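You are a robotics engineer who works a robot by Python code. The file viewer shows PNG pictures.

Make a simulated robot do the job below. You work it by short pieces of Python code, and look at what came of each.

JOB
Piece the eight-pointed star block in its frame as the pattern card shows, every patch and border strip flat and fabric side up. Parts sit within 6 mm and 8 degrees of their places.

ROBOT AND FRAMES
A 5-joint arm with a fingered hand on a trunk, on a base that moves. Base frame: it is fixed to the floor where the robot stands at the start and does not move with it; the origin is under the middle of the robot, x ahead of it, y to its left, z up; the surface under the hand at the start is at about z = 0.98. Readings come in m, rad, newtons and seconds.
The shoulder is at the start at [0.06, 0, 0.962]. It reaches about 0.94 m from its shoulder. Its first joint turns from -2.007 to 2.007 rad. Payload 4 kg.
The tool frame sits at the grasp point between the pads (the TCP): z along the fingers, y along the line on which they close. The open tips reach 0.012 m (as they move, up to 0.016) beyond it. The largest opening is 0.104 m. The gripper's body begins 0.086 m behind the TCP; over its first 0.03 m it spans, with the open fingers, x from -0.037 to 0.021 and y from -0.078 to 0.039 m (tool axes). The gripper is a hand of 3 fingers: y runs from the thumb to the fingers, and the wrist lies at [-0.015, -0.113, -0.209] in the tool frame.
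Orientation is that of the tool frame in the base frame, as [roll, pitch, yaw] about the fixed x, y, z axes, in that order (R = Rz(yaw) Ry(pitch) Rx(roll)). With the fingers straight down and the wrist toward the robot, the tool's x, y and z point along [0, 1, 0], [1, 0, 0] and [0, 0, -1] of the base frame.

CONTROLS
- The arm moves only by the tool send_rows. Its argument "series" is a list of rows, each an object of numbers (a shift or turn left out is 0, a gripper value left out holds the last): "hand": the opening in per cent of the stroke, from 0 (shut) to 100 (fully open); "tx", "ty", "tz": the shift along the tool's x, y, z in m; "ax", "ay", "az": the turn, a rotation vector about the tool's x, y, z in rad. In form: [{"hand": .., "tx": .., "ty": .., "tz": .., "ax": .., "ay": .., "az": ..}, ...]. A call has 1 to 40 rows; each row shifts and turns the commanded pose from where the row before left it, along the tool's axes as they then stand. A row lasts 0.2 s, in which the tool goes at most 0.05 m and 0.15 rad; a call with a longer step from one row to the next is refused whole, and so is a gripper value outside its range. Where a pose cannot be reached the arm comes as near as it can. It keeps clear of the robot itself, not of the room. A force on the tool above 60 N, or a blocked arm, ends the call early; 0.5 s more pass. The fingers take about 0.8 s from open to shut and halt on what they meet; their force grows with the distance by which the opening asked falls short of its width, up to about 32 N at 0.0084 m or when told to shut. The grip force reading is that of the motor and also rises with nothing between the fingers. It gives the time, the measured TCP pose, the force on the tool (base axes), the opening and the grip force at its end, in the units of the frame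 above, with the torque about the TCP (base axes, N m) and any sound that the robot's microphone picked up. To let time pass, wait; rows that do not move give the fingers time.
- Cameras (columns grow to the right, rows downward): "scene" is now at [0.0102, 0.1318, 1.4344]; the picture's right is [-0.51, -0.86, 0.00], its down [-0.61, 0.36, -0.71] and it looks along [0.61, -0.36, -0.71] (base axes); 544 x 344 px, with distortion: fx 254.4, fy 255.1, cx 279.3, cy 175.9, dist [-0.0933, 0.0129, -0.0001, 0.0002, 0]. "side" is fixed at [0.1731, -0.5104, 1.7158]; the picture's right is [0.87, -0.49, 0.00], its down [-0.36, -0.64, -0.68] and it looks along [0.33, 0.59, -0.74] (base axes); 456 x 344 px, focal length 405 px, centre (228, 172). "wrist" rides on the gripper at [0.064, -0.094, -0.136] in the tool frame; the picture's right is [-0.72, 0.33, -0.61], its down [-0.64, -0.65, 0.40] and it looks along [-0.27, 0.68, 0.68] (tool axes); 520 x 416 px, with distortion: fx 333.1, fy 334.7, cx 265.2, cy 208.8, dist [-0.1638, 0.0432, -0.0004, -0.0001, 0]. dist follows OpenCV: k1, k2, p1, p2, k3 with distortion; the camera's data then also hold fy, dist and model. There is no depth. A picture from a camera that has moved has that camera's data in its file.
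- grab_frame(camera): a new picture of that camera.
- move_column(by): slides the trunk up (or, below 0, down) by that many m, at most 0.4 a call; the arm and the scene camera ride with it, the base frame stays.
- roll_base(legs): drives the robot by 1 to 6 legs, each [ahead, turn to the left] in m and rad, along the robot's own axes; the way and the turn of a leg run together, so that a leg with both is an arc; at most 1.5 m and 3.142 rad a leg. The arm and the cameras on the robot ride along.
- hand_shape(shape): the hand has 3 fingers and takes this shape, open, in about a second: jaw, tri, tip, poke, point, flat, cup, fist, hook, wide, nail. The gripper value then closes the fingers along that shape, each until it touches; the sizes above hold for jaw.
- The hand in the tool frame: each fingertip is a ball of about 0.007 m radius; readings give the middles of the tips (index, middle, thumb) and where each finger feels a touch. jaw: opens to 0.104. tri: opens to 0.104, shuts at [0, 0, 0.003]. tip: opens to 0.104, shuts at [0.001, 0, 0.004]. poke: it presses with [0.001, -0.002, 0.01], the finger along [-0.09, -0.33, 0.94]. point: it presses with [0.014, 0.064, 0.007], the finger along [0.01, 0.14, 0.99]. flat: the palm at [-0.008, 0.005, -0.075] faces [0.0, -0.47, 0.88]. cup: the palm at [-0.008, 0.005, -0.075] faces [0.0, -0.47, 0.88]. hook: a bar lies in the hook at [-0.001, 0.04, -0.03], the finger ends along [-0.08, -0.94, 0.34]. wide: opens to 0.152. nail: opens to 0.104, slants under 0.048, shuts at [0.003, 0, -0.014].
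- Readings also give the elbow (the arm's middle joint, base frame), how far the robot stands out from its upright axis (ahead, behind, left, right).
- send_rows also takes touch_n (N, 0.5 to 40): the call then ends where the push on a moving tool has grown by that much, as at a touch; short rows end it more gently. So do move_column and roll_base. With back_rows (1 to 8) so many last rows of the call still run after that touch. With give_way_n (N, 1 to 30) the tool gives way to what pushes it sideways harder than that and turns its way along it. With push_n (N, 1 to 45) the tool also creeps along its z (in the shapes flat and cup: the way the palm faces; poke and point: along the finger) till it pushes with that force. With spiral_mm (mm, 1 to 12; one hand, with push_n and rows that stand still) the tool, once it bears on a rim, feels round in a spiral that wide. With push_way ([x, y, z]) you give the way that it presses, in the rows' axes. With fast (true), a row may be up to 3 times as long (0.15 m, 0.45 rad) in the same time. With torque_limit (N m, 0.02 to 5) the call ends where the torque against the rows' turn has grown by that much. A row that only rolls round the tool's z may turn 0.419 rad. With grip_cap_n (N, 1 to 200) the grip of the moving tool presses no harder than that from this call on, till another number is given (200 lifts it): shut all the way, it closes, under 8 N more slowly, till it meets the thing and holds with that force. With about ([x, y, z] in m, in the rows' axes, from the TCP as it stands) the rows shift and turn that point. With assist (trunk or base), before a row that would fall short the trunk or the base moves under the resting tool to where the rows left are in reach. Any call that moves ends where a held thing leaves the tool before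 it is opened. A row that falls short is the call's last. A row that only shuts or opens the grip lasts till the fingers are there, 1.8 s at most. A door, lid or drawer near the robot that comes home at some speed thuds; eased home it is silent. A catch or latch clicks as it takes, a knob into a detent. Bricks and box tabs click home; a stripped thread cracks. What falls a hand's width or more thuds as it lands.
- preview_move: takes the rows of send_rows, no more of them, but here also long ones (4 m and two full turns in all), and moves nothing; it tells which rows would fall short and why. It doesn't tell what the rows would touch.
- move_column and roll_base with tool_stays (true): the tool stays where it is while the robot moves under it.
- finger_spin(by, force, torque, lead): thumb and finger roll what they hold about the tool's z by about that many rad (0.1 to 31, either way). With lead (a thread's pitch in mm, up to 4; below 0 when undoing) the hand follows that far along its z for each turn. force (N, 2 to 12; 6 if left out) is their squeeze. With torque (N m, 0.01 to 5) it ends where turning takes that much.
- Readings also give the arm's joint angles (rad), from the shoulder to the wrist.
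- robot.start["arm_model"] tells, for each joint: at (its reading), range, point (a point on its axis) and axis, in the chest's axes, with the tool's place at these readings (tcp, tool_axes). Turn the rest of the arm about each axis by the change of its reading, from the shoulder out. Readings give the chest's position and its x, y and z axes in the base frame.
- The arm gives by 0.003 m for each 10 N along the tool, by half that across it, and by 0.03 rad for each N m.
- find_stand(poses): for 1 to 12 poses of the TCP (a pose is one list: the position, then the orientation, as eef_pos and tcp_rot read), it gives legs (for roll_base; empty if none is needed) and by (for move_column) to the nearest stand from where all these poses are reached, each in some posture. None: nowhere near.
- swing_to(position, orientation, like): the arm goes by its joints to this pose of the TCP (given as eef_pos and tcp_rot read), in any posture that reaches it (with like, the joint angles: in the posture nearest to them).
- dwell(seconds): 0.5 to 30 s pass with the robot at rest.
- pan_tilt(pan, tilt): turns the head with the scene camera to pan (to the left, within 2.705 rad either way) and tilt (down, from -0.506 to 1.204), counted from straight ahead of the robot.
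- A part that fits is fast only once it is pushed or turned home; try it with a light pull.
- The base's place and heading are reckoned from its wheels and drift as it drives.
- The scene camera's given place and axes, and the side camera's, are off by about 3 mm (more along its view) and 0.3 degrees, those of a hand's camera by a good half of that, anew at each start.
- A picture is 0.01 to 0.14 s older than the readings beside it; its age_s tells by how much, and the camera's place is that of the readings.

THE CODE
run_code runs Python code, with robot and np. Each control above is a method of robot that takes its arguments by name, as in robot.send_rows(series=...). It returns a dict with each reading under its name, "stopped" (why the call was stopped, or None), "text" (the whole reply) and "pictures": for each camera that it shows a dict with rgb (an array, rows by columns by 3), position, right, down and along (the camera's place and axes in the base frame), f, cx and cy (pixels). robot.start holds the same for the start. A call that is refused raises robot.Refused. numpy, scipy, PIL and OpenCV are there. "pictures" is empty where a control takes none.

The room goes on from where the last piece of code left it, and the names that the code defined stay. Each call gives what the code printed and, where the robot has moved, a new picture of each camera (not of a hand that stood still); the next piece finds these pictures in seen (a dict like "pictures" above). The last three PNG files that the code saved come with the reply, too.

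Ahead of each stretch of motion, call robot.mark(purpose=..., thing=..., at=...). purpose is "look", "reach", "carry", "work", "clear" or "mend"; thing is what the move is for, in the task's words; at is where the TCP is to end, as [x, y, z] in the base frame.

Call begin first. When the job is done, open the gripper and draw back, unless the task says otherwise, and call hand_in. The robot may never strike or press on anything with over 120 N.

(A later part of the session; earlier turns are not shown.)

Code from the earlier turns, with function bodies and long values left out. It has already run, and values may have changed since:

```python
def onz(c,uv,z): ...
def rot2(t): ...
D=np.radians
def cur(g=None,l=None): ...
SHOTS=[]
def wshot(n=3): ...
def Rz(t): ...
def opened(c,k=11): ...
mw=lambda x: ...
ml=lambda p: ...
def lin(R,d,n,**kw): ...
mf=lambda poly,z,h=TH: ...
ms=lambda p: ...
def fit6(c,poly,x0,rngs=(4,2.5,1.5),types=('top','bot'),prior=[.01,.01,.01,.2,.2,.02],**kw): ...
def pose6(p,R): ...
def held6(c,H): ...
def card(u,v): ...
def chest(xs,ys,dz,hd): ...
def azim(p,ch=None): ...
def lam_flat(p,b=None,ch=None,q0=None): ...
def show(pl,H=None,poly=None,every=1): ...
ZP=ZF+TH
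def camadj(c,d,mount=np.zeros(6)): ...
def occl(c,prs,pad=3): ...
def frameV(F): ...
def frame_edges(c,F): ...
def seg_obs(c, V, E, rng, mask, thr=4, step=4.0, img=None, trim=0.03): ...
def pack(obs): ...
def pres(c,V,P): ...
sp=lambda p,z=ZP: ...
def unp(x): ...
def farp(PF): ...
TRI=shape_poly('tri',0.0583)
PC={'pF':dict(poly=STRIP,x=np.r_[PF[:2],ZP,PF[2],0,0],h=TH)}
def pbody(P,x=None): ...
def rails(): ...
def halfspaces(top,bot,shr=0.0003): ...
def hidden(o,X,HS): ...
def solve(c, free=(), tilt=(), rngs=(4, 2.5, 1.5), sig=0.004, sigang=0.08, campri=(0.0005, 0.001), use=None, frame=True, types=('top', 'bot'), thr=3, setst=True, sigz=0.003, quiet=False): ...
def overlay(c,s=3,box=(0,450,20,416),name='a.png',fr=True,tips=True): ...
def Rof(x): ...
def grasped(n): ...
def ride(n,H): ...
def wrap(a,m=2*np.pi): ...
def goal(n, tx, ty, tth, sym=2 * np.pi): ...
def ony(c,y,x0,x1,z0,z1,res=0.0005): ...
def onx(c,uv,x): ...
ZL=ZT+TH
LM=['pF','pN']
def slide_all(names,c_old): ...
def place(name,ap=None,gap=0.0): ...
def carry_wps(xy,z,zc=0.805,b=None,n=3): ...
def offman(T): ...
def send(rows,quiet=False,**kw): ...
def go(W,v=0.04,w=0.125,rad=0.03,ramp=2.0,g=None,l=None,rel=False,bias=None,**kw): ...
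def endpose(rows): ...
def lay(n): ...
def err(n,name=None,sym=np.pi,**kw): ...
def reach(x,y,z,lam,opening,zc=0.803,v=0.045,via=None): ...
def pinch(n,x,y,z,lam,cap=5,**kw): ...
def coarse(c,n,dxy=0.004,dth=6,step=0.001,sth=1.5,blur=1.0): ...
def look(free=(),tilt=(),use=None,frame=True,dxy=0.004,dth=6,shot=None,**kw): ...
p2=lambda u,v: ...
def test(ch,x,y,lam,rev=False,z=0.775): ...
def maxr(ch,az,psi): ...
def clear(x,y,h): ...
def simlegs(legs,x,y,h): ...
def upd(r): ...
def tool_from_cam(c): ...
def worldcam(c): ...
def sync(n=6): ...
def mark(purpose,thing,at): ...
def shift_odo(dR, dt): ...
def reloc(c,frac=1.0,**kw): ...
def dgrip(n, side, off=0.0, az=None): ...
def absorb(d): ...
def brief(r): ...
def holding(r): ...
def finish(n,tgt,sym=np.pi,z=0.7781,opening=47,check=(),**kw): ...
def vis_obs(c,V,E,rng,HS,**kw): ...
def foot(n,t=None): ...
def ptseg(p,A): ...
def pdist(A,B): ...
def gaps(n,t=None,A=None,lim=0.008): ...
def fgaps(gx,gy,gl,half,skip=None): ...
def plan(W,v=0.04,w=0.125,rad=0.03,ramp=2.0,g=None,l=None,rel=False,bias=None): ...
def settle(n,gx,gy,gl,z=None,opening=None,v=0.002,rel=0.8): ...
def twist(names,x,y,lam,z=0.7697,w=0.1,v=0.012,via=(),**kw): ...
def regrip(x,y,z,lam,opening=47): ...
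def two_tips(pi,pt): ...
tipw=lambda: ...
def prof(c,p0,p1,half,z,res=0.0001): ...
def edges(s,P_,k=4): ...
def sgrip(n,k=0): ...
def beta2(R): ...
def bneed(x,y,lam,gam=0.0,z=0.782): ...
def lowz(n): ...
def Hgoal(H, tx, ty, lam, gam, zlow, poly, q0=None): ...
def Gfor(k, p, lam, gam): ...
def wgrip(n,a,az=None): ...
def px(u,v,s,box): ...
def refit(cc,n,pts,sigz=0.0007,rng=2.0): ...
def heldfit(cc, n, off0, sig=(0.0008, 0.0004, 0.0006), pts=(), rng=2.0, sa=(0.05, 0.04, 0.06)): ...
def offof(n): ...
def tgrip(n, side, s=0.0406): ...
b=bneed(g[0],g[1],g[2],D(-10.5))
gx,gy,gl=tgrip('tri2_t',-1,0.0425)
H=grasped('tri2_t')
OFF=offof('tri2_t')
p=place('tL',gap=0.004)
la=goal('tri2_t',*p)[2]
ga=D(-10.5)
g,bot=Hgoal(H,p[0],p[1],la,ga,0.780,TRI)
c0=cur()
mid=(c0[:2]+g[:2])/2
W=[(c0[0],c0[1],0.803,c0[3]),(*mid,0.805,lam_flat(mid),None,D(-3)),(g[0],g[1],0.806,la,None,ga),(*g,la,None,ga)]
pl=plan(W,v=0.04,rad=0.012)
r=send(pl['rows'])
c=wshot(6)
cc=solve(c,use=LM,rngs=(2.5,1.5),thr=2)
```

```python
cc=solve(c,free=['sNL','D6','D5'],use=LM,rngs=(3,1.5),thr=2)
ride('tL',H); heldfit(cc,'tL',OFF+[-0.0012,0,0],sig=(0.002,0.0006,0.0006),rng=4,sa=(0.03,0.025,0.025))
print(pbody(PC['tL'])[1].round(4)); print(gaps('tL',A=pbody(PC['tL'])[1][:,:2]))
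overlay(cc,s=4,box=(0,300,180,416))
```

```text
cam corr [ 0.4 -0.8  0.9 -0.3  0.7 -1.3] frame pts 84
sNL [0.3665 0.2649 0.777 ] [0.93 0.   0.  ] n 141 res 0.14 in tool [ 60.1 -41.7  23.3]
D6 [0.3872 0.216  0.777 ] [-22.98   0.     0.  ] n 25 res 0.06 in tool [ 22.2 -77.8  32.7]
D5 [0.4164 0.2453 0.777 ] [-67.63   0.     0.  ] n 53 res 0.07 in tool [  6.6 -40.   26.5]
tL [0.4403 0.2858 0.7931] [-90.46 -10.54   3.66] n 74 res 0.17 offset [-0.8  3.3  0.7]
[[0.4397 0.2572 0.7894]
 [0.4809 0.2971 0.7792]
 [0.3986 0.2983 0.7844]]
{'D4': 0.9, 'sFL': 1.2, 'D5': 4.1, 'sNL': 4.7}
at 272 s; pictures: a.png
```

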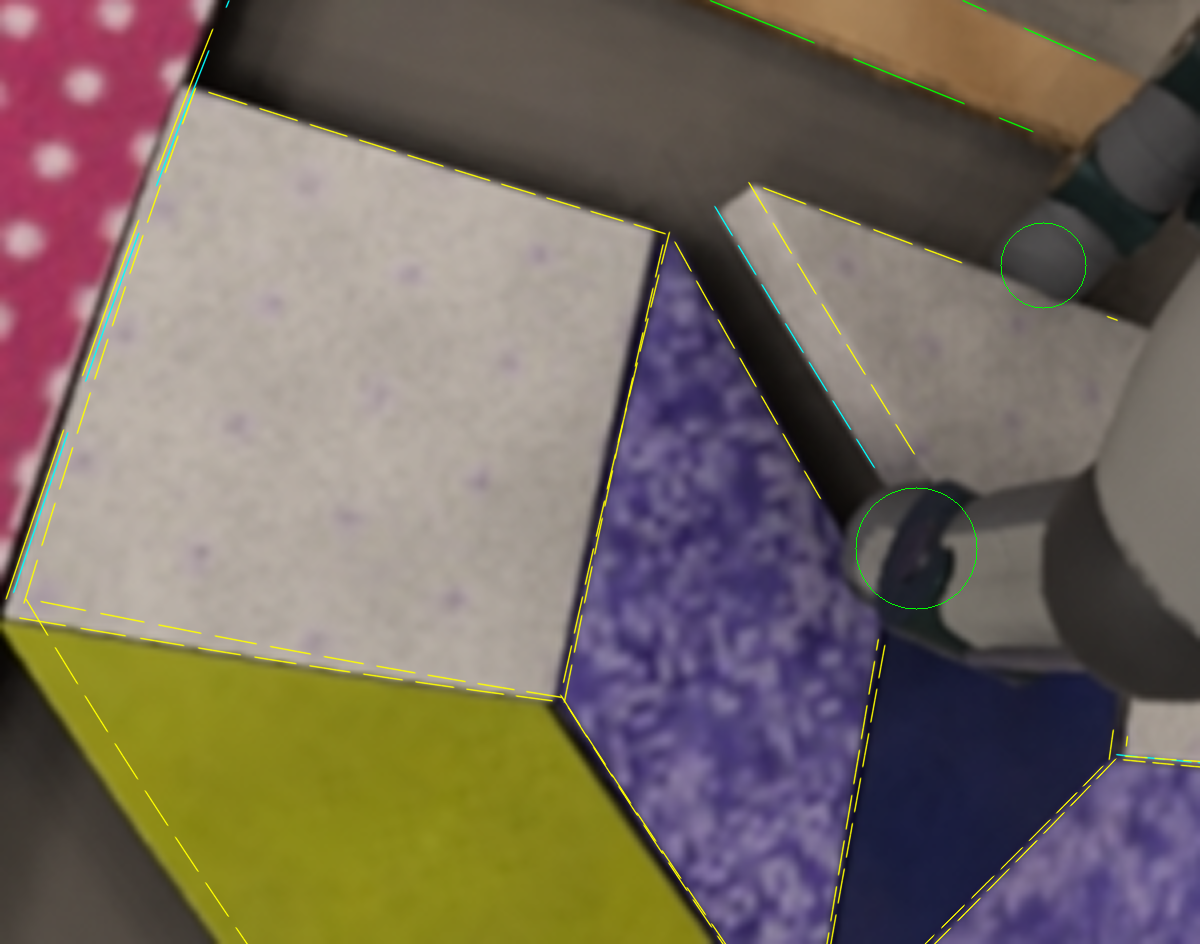

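```python
c0=cur(); H=grasped('tL'); x,y=c0[0]-0.0014,c0[1]+0.0007
r=go([(x,y,c0[2]-0.002,c0[3],None,ga),(x,y,0.7838,c0[3],None,ga)],v=0.0035,rad=0.001,ramp=1,rel=1.0)
c=wshot(6); cc=solve(c,use=LM,rngs=(2.5,1.5),thr=2); ride('tL',H); heldfit(cc,'tL',OFF+[-0.0012,0,0],sig=(0.002,0.0006,0.0006),rng=3,sa=(0.03,0.025,0.025))
print(pbody(PC['tL'])[1].round(4),tipw().round(4)); gp=gaps('tL',A=pbody(PC['tL'])[1][:,:2]); print(gp)
assert min(gp.values())>0.8
r=send([{'hand':41}])
lay('tL'); PC['tL']['x'][1]-=0.0015
cc=look(free=['tL'],dxy=0.002,dth=3); overlay(cc,s=4,box=(100,360,180,416)); print(gaps('tL'),tipw().round(4))
```

```text
t=273.1 stop=None G=[0.436  0.2859 0.7828] lam=66.73 gam=-10.18 beta=-3.9 F=[-0.1, 0.4, -0.1] gap=0.0322 gf=5.3 idx=[-0.0004  0.023   0.0039] th=[-0.0003 -0.025   0.003 ] chestz=1.21
    {'touch': [[-0.0023, 0.0167, 0.004], None, [-0.0027, -0.0193, 0.003]]}
    cmd-act [-0.2  0.9  1.5] [-0.3  1.6  0.3]
cam corr [ 0.2 -1.   0.6 -0.3  1.6 -1.1] frame pts 85
tL [0.4381 0.2877 0.7835] [-90.35  -9.63   2.92] n 73 res 0.07 offset [-0.6  3.3  0.6]
[[0.4376 0.2591 0.7792]
 [0.4789 0.2993 0.7703]
 [0.3965 0.3002 0.7744]] [[0.4457 0.3057 0.7784]
 [0.4438 0.29   0.8433]
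 [0.4269 0.2625 0.7878]]
{'D4': 3.7, 'sFL': 4.2, 'D5': 4.0, 'sNL': 4.6}
t=274.4 stop=None G=[0.4359 0.2857 0.7828] lam=66.80 gam=-10.17 beta=-3.9 F=[0.2, -0.4, -0.6] gap=0.0421 gf=0.1 idx=[-0.0002  0.0279  0.0039] th=[-0.0002 -0.0291  0.003 ] chestz=1.21
    {'mean force': [-0.03, 0.31, 0.22]}
    cmd-act [-0.1  1.   1.5] [-0.5  1.5 -0.8]
coarse tL [ 1. -1.] 0.0 5.38
cam corr [-0.1 -0.9  0.8 -0.2  1.  -1.1] frame pts 84
tL [0.439  0.2849 0.777 ] [-90.34   0.     0.  ] n 58 res 0.06 in tool [-2.5  2.1  9.4]
{'D4': 1.6, 'sFL': 2.5, 'D5': 3.8, 'sNL': 4.6} [[0.447  0.3101 0.7777]
 [0.4434 0.2867 0.8346]
 [0.4249 0.2588 0.7887]]
at 274 s; pictures: scene, wrist, side, a.png
```

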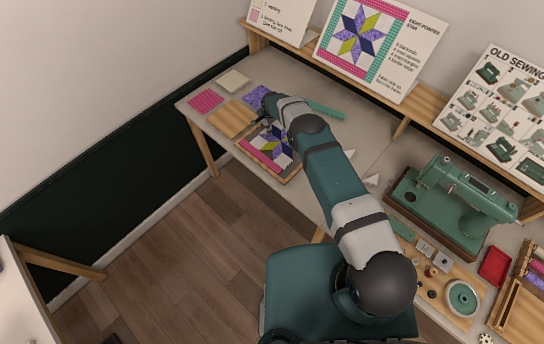

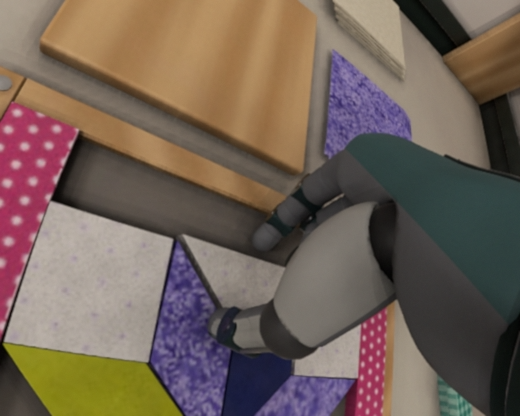

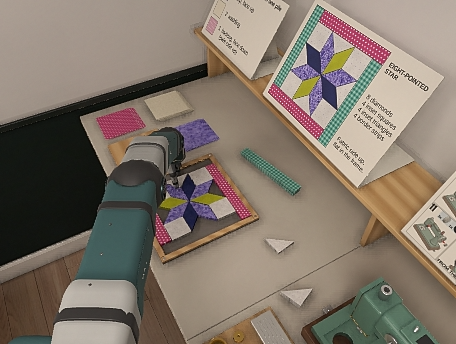

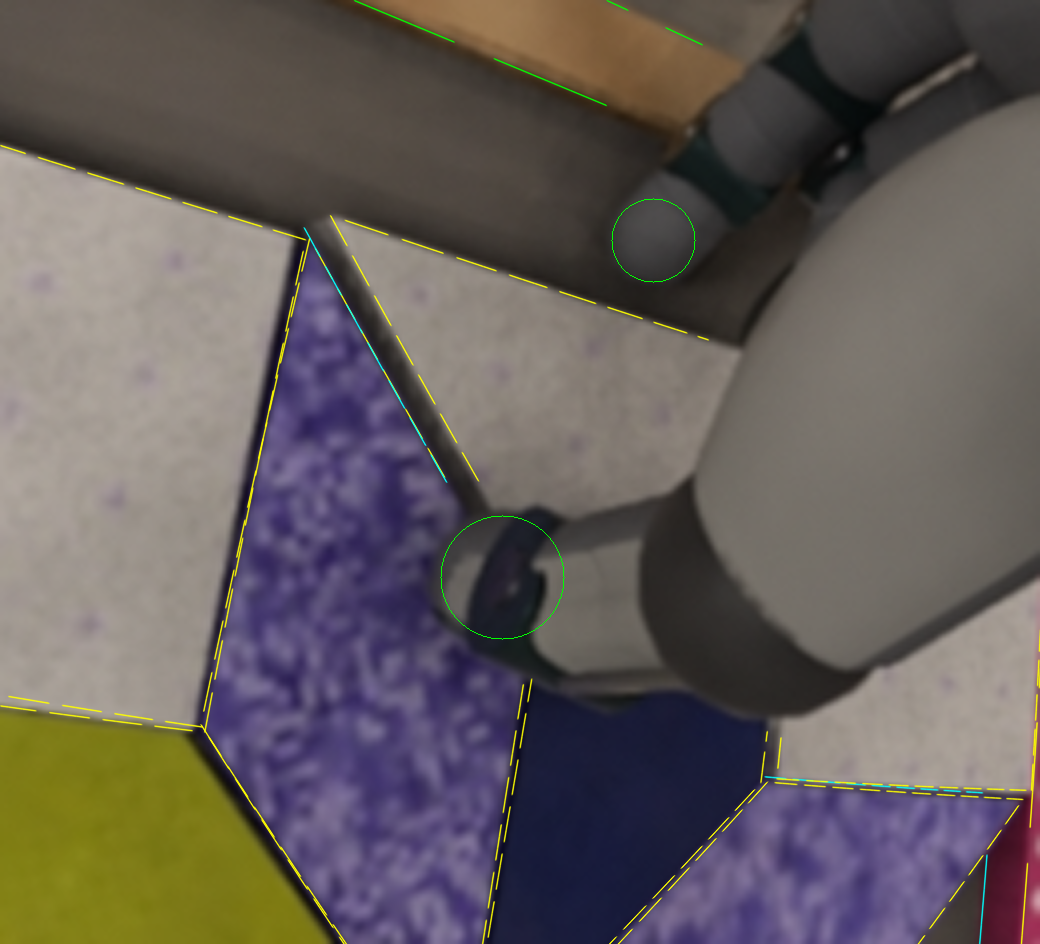

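```python
c0=cur(); mark('work','white triangle',[c0[0]-0.005,c0[1]-0.008,c0[2]])
r=go([(c0[0]-0.004,c0[1]-0.004,c0[2]+0.0005,c0[3],None,c0[4]),(c0[0]-0.0053,c0[1]-0.0082,c0[2]+0.0005,c0[3],None,c0[4])],v=0.003,rad=0.001,ramp=1,rel=1.0)
PC['tL']['x'][:2]=[0.4380,0.2818]
cc=look(free=['tL'],dxy=0.001,dth=1.5); overlay(cc,s=4,box=(100,360,180,416)); print(gaps('tL'),tipw().round(4))
```

```text
t=275.8 stop=None G=[0.4304 0.2779 0.7839] lam=66.83 gam=-10.11 beta=-3.8 F=[-0.2, 0.2, 0.3] gap=0.0419 gf=0.1 idx=[-0.0002  0.0279  0.0039] th=[-0.0002 -0.0291  0.003 ] chestz=1.21
    cmd-act [0.1 0.6 0.9] [-1.8  1.2 -1.2]
coarse tL [0. 1.] -1.5 5.6
cam corr [ 0.5 -0.7 -0.1  0.2  1.7 -1.3] frame pts 80
tL [0.438  0.2829 0.777 ] [-90.49   0.     0.  ] n 20 res 0.03 in tool [-3.9  8.7  8.5]
{'D4': 1.0, 'sFL': 2.5, 'D5': 1.7, 'sNL': 2.6} [[0.4421 0.3026 0.7779]
 [0.4387 0.2815 0.8344]
 [0.42   0.2512 0.7888]]
at 276 s; pictures: scene, wrist, side, a.png
```

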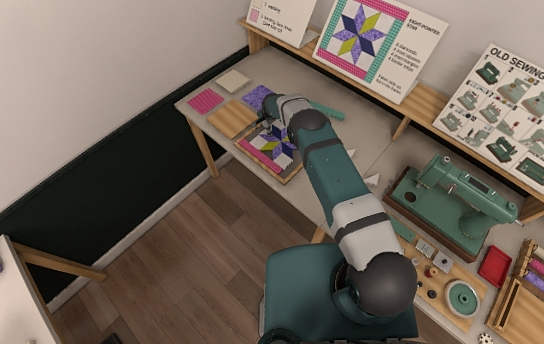

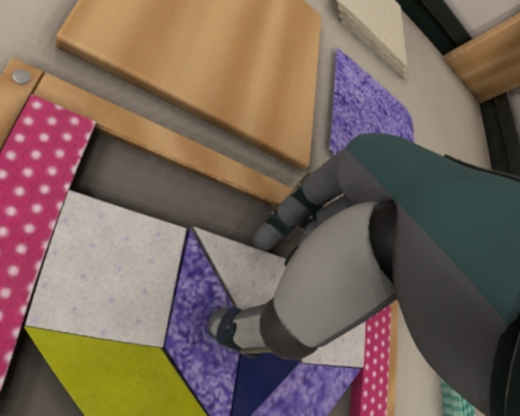

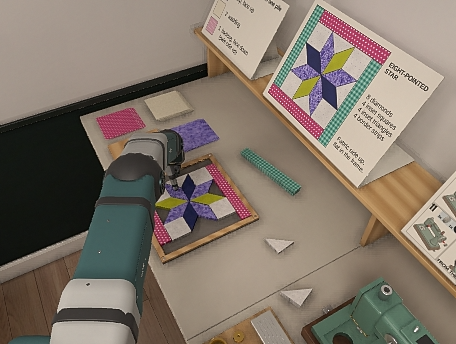

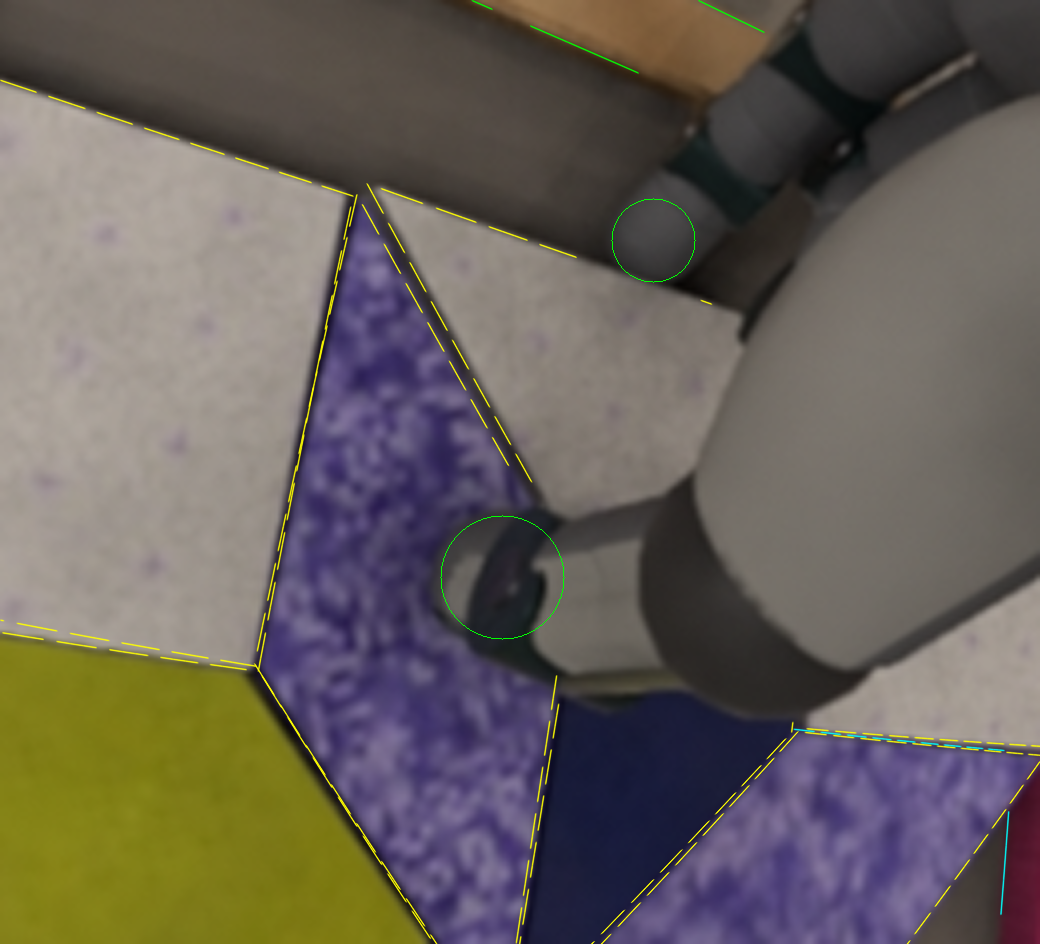

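```python
LM.append('tL')
gx,gy,gl=tgrip('tri2_l',1,0.0445); gl-=D(2); c0=cur(); print(gx,gy,np.degrees(gl))
mark('reach','second white triangle',[gx,gy,0.771])
W=[(c0[0],c0[1]+0.002,0.789,c0[3],None,c0[4]),(c0[0]+0.002,c0[1]+0.002,0.806,c0[3],None,D(-6)),(gx,gy,0.802,gl,50),(gx,gy,0.780,gl)]
r=go(W,v=0.045,rad=0.015)
cc=look(free=['tri2_l'],dxy=0.003,dth=3); overlay(cc,s=3,box=(0,450,0,416))
```

```text
0.5871950947581273 -0.05660508390402669 73.93095023406231
t=278.7 stop=None G=[ 0.5886 -0.0563  0.7786] lam=74.07 gam=-0.09 beta=-42.6 F=[0.0, 0.0, -0.3] gap=0.0515 gf=0.1 idx=[-0.0004  0.0327  0.0047] th=[ 0.0001 -0.0348  0.0029] chestz=1.21
    cmd-act [-1.2  0.9  1.8] [ 3.3  5.8 -2.5]
coarse tri2_l [0. 1.] 1.5 3.23
cam corr [-0.  -0.7  0.8 -0.5 -1.   0.2] frame pts 29
tri2_l [ 0.5901 -0.0537  0.769 ] [-125.89    0.      0.  ] n 90 res 0.2 in tool [ 6.6  3.2 11. ]
at 279 s; pictures: scene, wrist, side, a.png
```

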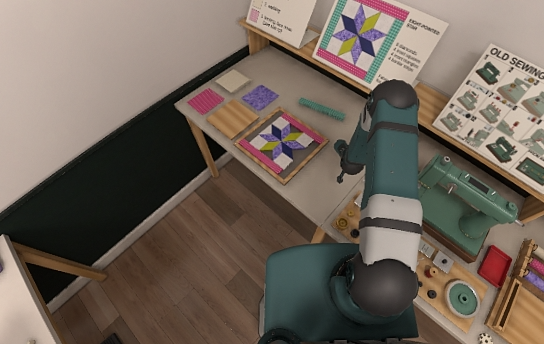

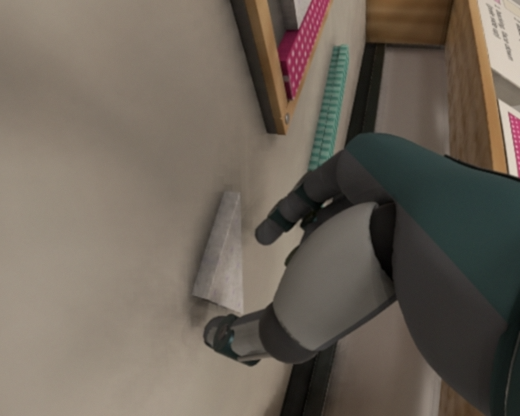

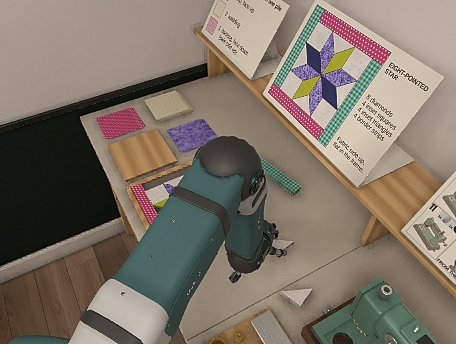

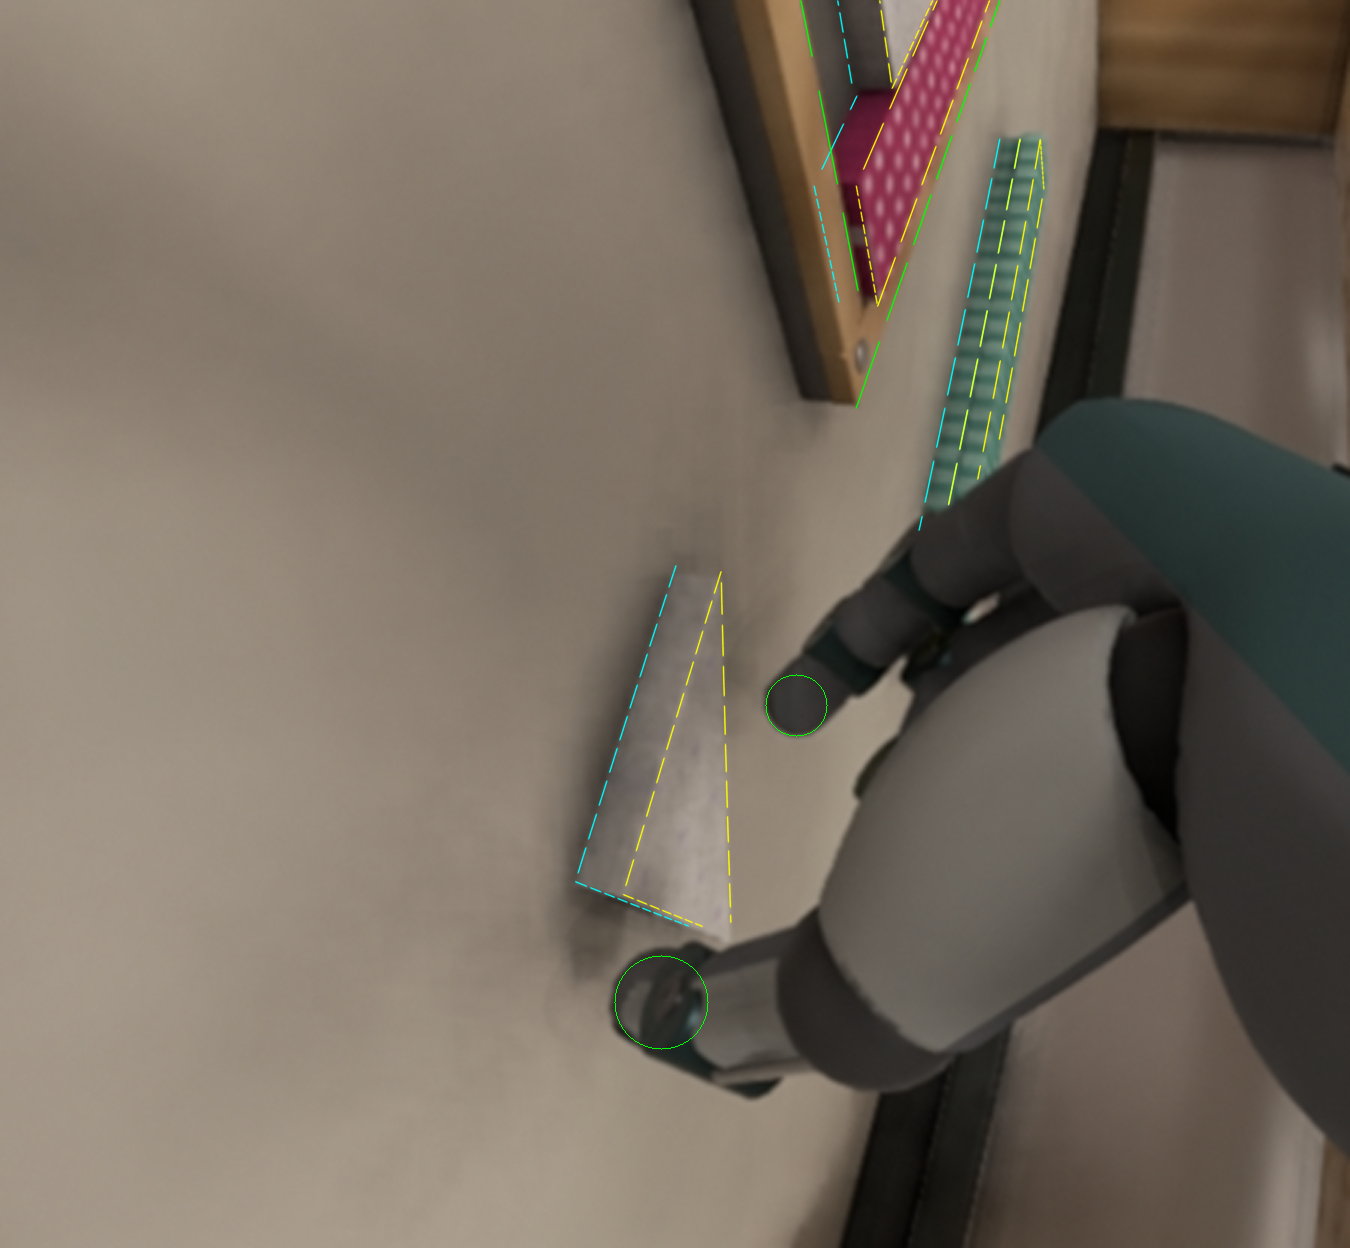

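```python
def tneed(name,side,gam=0.0,s=0.0415,gap=0.0):
    p=place(name,gap=gap); PC['tmp']=dict(PC['tL']); PC['tmp']['x']=np.array([p[0],p[1],ZP,p[2],0,0]); g=tgrip('tmp',side,s); del PC['tmp']
    return g,bneed(g[0],g[1],g[2],gam)
g,b=tneed('tF',1); print(g,b)
gx,gy,gl=tgrip('tri2_l',1,0.0445); gl0=gl; gl-=D(2.5)
r=pinch('tri2_l',gx,gy,0.7702,gl,cap=1.5)
c0=cur(); lf=lam_flat(c0[:2],b); print(np.degrees(lf))
mark('work','second white triangle',[c0[0],c0[1],0.770])
r=twist(['tri2_l'],c0[0],c0[1],lf-D(4),z=0.7699)
cc=look(free=['tri2_l'],dxy=0.007,dth=9); overlay(cc,s=4,box=(120,360,150,400)); gx,gy,gl=tgrip('tri2_l',1,0.0415); print(gx,gy,np.degrees(gl),np.degrees(lam_flat((gx,gy),b)),offof('tri2_l')*1000)
```

```text
(np.float64(0.5221343958235513), np.float64(0.19262002790434601), np.float64(0.3903076314214039)) 21.42092134336159
t=280.8 stop=None G=[ 0.5887 -0.056   0.7706] lam=74.09 gam=-0.10 beta=-42.6 F=[1.3, -0.6, 1.1] gap=0.0343 gf=1.4 idx=[0.0001 0.0226 0.0044] th=[ 0.0001 -0.0266  0.0024] chestz=1.21
    {'touch': [[0.0023, 0.0167, 0.0032], None, [0.0028, -0.0198, 0.0015]]}
    cmd-act [-0.9  0.9  0.3] [ 3.3  2.2 -0.9]
0.7863358846468481
t=285.2 stop=None G=[ 0.589  -0.0556  0.7712] lam=-3.11 gam=0.15 beta=25.4 F=[0.5, -0.2, 0.7] gap=0.0241 gf=1.0 idx=[-0.0003  0.0176  0.0038] th=[ 0.0006 -0.021   0.0029] chestz=1.21
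    {'touch': [[0.0023, 0.0122, 0.0048], None, [0.0037, -0.0143, 0.0042]]}
    cmd-act [-0.7  0.7 -1. ] [ 1.7  3.7 -2.2]
coarse tri2_l [-6. -7.] 1.5 2.21
cam corr [-0.6  0.  -0.4 -0.2  0.   0.3] frame pts 11
tri2_l [ 0.5828 -0.0648  0.769 ] [-204.63    0.      0.  ] n 19 res 0.07 in tool [-9.4 -5.6  0.6]
0.5796103759086396 -0.06656967457429344 -2.127365319230055 0.24834273277700444 [-9.52768735 -5.18947675 -1.8332636 ]
at 285 s; pictures: scene, wrist, side, a.png
```

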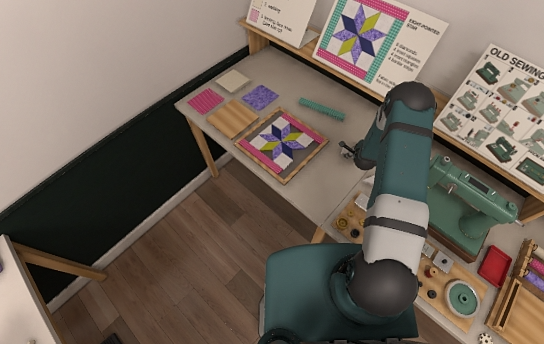

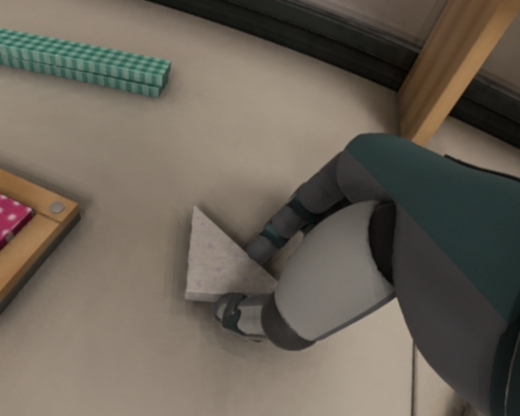

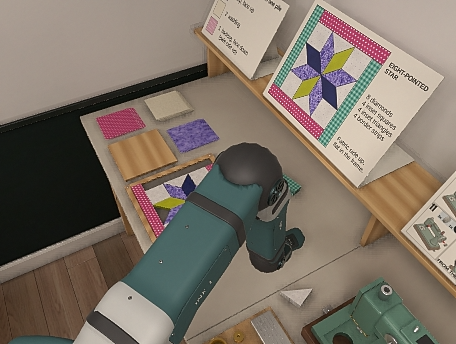

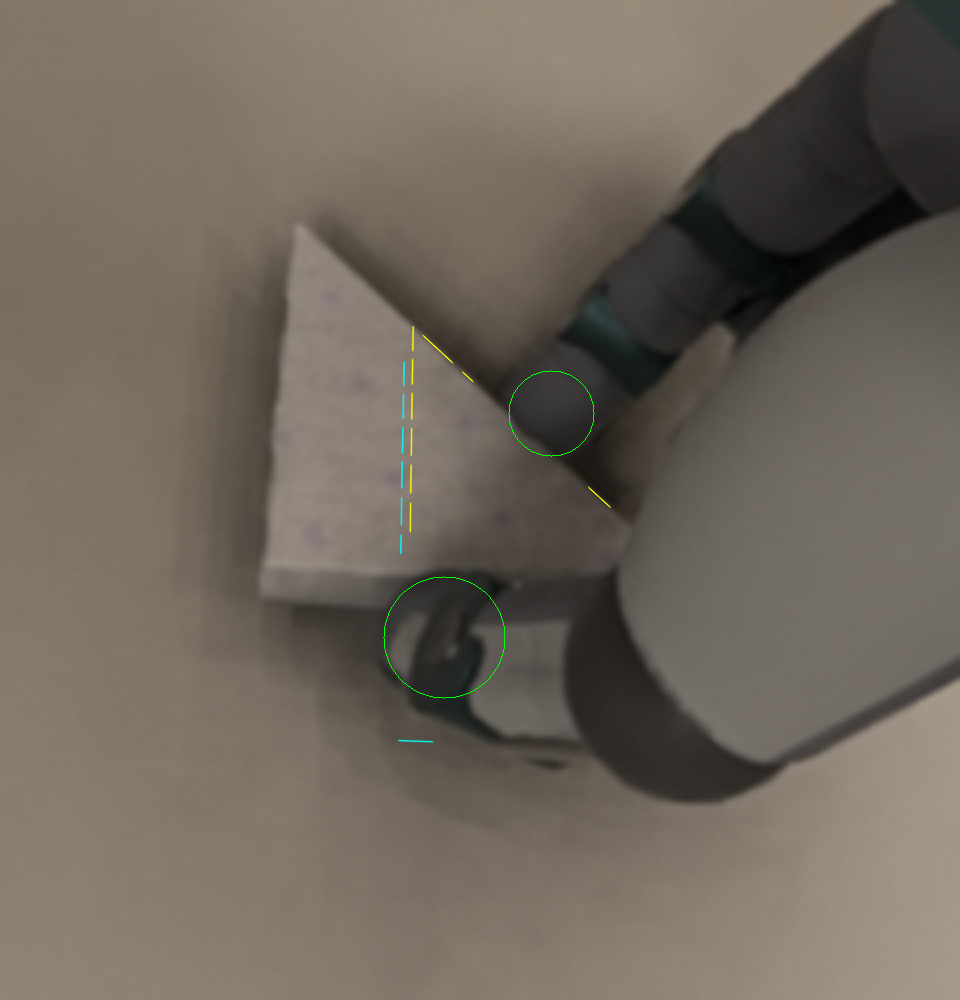

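```python
def tinit(cc,n,z,box,s,apex=None,M=None,P=None):
    loc={'apex':(0.02748,0),'P':(-0.01374,0.04122),'M':(-0.01374,-0.04122)}; A=[];B=[]
    for k,v in(('apex',apex),('P',P),('M',M)):
        if v is not None: A.append(loc[k]); B.append(onz(cc,[px(*v,s,box)],z)[0][:2])
    A=np.array(A);B=np.array(B); a=A-A.mean(0); b=B-B.mean(0); th=np.arctan2((a[:,0]*b[:,1]-a[:,1]*b[:,0]).sum(),(a*b).sum())
    PC[n]['x'][:]=[*(B.mean(0)-rot2(th)@A.mean(0)),z,th,0,0]; print('init',PC[n]['x'][:2].round(4),np.degrees(th).round(1),'scale',np.linalg.norm(b)/np.linalg.norm(a))
bx=(120,360,150,400); PC['tri2_l']['types']=('top','bot')
tinit(cc,'tri2_l',ZL,bx,4,apex=(264,566),M=(298,222))
cc=look(free=['tri2_l'],dxy=0,shot=SHOTS[-1]); overlay(cc,s=4,box=bx); gx,gy,gl=tgrip('tri2_l',1,0.0415); print(gx,gy,np.degrees(gl),np.degrees(lam_flat((gx,gy),b)),offof('tri2_l')*1000)
```

```text
init [ 0.593  -0.0415] 154.8 scale 0.9824059287410419
cam corr [-0.5 -0.  -0.5 -0.1  0.   0.2] frame pts 11
tri2_l [ 0.5934 -0.0414  0.769 ] [155.46   0.     0.  ] n 58 res 0.08 in tool [12.3  3.7 10.8]
0.5902828098694851 -0.04313091789791633 -2.0438982438134214 1.8453582863258422 [14.47912648  4.14791498 -1.75027038]
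at 285 s; pictures: a.png
```

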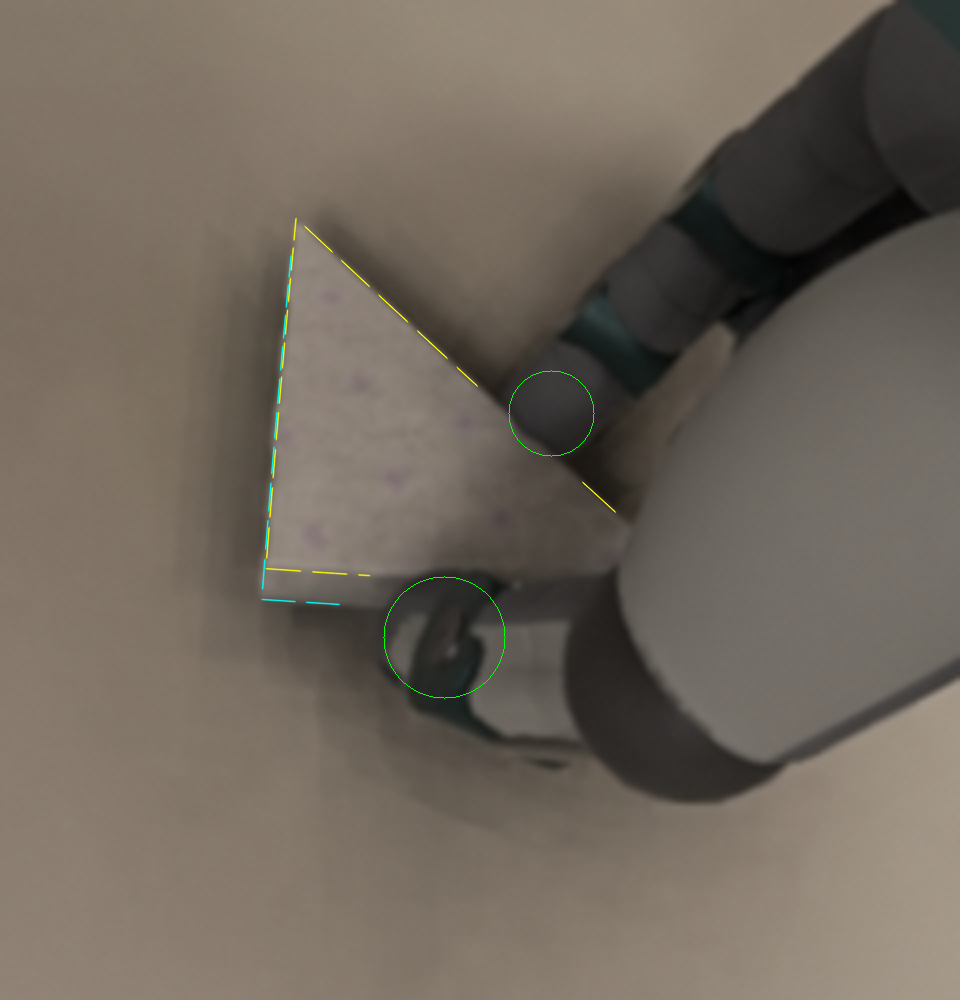

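```python
c0=cur(); r=go([(c0[0],c0[1],0.7700,c0[3]+D(4.2))],v=0.012,w=0.06,ramp=1,rel=1.0); slide_all(['tri2_l'],c0)
cc=look(free=['tri2_l'],dxy=0.001,dth=1.5)
gx,gy,gl=tgrip('tri2_l',1,0.042); print(gx,gy,np.degrees(gl),np.degrees(lam_flat((gx,gy),b)))
mark('reach','second white triangle',[gx,gy,0.770])
r=regrip(gx,gy,0.7697,gl,opening=43); assert holding(r)
cc=look(free=['tri2_l'],dxy=0.002,dth=3); overlay(cc,s=4,box=bx); print(offof('tri2_l')*1000)
```

```text
t=286.1 stop=None G=[ 0.5881 -0.056   0.7692] lam=0.94 gam=-0.21 beta=21.2 F=[-0.1, -0.3, 1.2] gap=0.0237 gf=2.1 idx=[0.0002 0.0175 0.0035] th=[ 0.0006 -0.021   0.0029] chestz=1.21
    {'touch': [[0.0001, 0.0137, 0.0066], None, [0.0031, -0.0141, 0.004]]}
    cmd-act [0.3 1.  0.2] [1.4 0.1 0.3]
coarse tri2_l [-1. -1.] 0.0 4.35
cam corr [-0.1  0.  -0.1  0.  -0.  -0. ] frame pts 13
tri2_l [ 0.59   -0.0429  0.769 ] [159.28   0.     0.  ] n 54 res 0.07 in tool [12.1  1.8  7.9]
0.586938046502672 -0.04428731128484977 1.7846183465356376 1.892942969942472
t=288.9 stop=None G=[ 0.5868 -0.0447  0.7695] lam=1.92 gam=-0.15 beta=21.2 F=[-0.8, -0.3, 1.0] gap=0.0307 gf=5.2 idx=[-0.0004  0.0215  0.0039] th=[-0.0005 -0.0245  0.0029] chestz=1.21
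    {'touch': [[0.0006, 0.0189, 0.0072], None, [0.0015, -0.0203, 0.0045]]}
    cmd-act [0.5 1.5 0.5] [ 6.4 -2.4 -2.2]
coarse tri2_l [-2.  0.] 0.0 4.68
cam corr [ 0.1 -0.5 -0.3  0.  -0.1 -0.1] frame pts 18
tri2_l [ 0.5884 -0.0432  0.769 ] [159.71   0.     0.  ] n 46 res 0.1 in tool [1.7 1.2 3.9]
[ 1.91650053  1.62137955 -0.2371374 ]
at 289 s; pictures: scene, wrist, side, a.png
```

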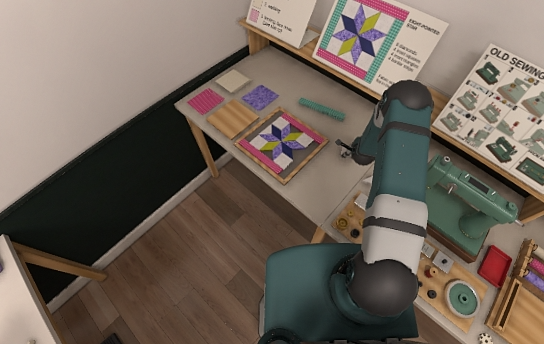

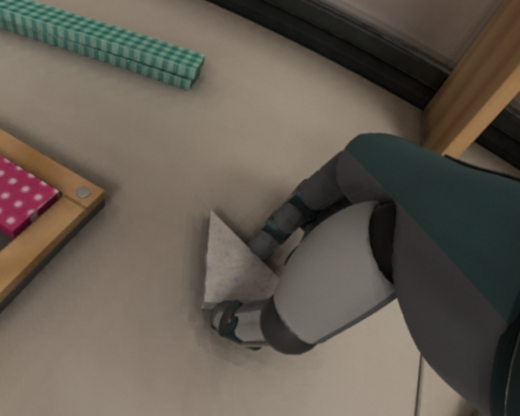

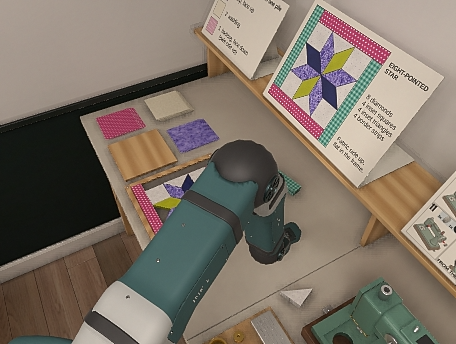

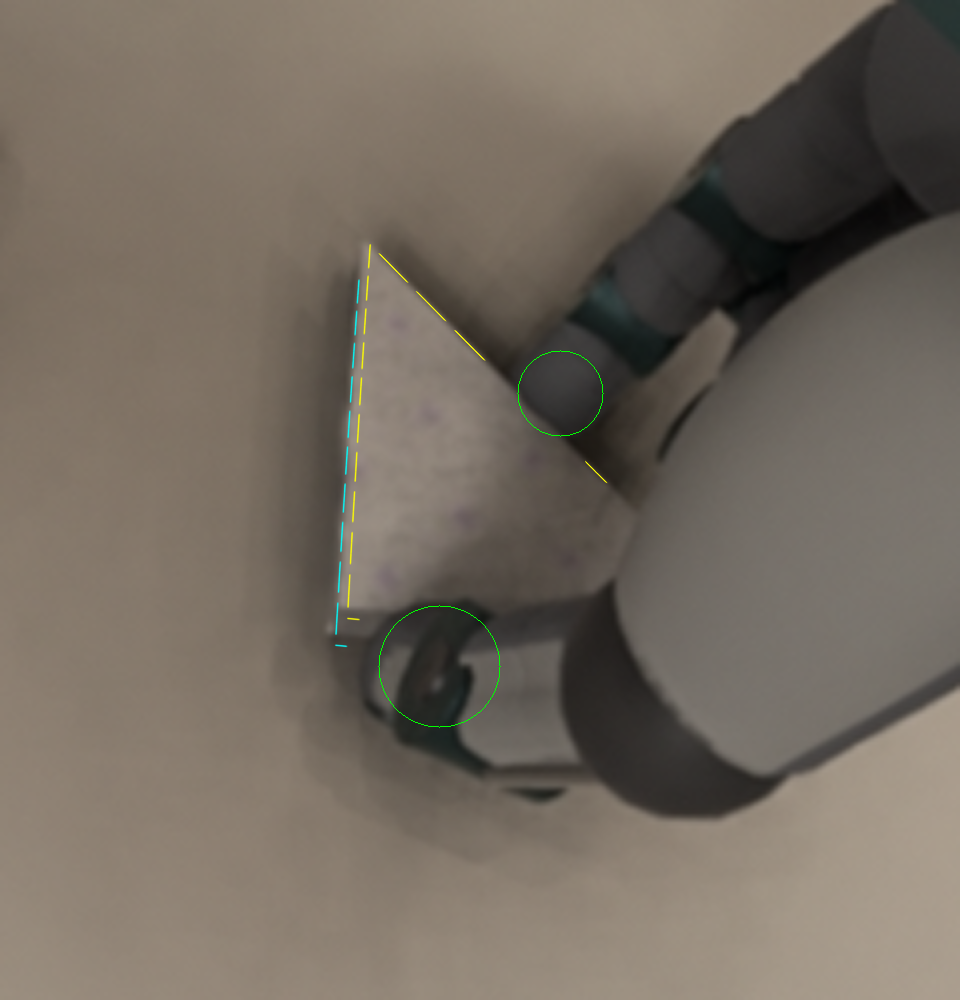

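```python
tinit(cc,'tri2_l',ZL,bx,4,apex=(339,606),M=(367,240))
cc=look(free=['tri2_l'],dxy=0,shot=SHOTS[-1],rngs=(1.5,1.2)); overlay(cc,s=4,box=bx,name='b.png'); OFF=offof('tri2_l'); print(OFF*1000); H=grasped('tri2_l')
p=place('tF',gap=0.0018); print(gaps('tri2_l',p)); la=goal('tri2_l',*p)[2]
g,bot=Hgoal(H,p[0],p[1],la,0,0.7805,TRI); print(g,np.degrees(la),bot.round(4).tolist(),gaps('tri2_l',A=bot[:,:2]))
c0=cur(); mark('carry','second white triangle',[g[0],g[1],0.787])
W=carry_wps(g[:2],g[2],zc=0.802,n=2); W[-1]=(*W[-1][:3],la); W[-2]=(*W[-2][:3],la)
r=go(W,v=0.04,rad=0.010); PC['tF']=PC.pop('tri2_l')
c=wshot(6); cc=solve(c,use=LM,rngs=(2.5,1.5),thr=2); ride('tF',H); heldfit(cc,'tF',OFF+[0.0005,0,0],sig=(0.002,0.0006,0.0006),rng=3,sa=(0.03,0.03,0.03))
overlay(cc,s=3,box=(0,450,0,416)); print(pbody(PC['tF'])[1].round(4)); print(gaps('tF',A=pbody(PC['tF'])[1][:,:2]))
```

```text
init [ 0.5888 -0.0421] 159.1 scale 0.986312726509637
cam corr [ 0.1 -0.5 -0.3  0.  -0.1 -0.1] frame pts 18
tri2_l [ 0.5884 -0.0432  0.769 ] [159.71   0.     0.  ] n 46 res 0.1 in tool [1.7 1.2 3.9]
[ 1.91751334  1.62430047 -0.23810487]
{'pF': 1.5, 'D3': 0.5, 'D2': 1.7, 'sFL': 1.3, 'sFR': 0.7}
[0.52529732 0.19304118 0.78999999] 22.058339027428385 [[0.4986, 0.1956, 0.7808], [0.5397, 0.1542, 0.7805], [0.5399, 0.2367, 0.781]] {'pF': 1.5, 'D3': 0.5, 'D2': 1.7, 'sFL': 1.3, 'sFR': 0.7}
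t=291.3 stop=None G=[0.526  0.1927 0.7891] lam=22.07 gam=0.05 beta=21.4 F=[-0.9, 0.7, 0.5] gap=0.0305 gf=3.3 idx=[-0.0001  0.0203  0.0043] th=[ 0.     -0.0237  0.0033] chestz=1.21
    {'touch': [[0.0015, 0.016, 0.0046], None, [0.0023, -0.0186, 0.0042]]}
    cmd-act [-0.5  1.5  1.3] [ 1.5  1.5 -0.2]
cam corr [-0.  -0.6 -0.   0.7  0.2 -0.6] frame pts 76
tF [0.5264 0.1965 0.7892] [180.    -0.49  -1.83] n 79 res 0.21 offset [3.9 2.1 0.1]
[[0.4993 0.1964 0.7794]
 [0.5405 0.1552 0.781 ]
 [0.5405 0.2377 0.7803]]
{'pF': 0.7, 'D3': 0.2, 'D2': 2.8, 'sFL': 0.3, 'sFR': 1.9}
at 291 s; pictures: scene, wrist, side, b.png, a.png
```

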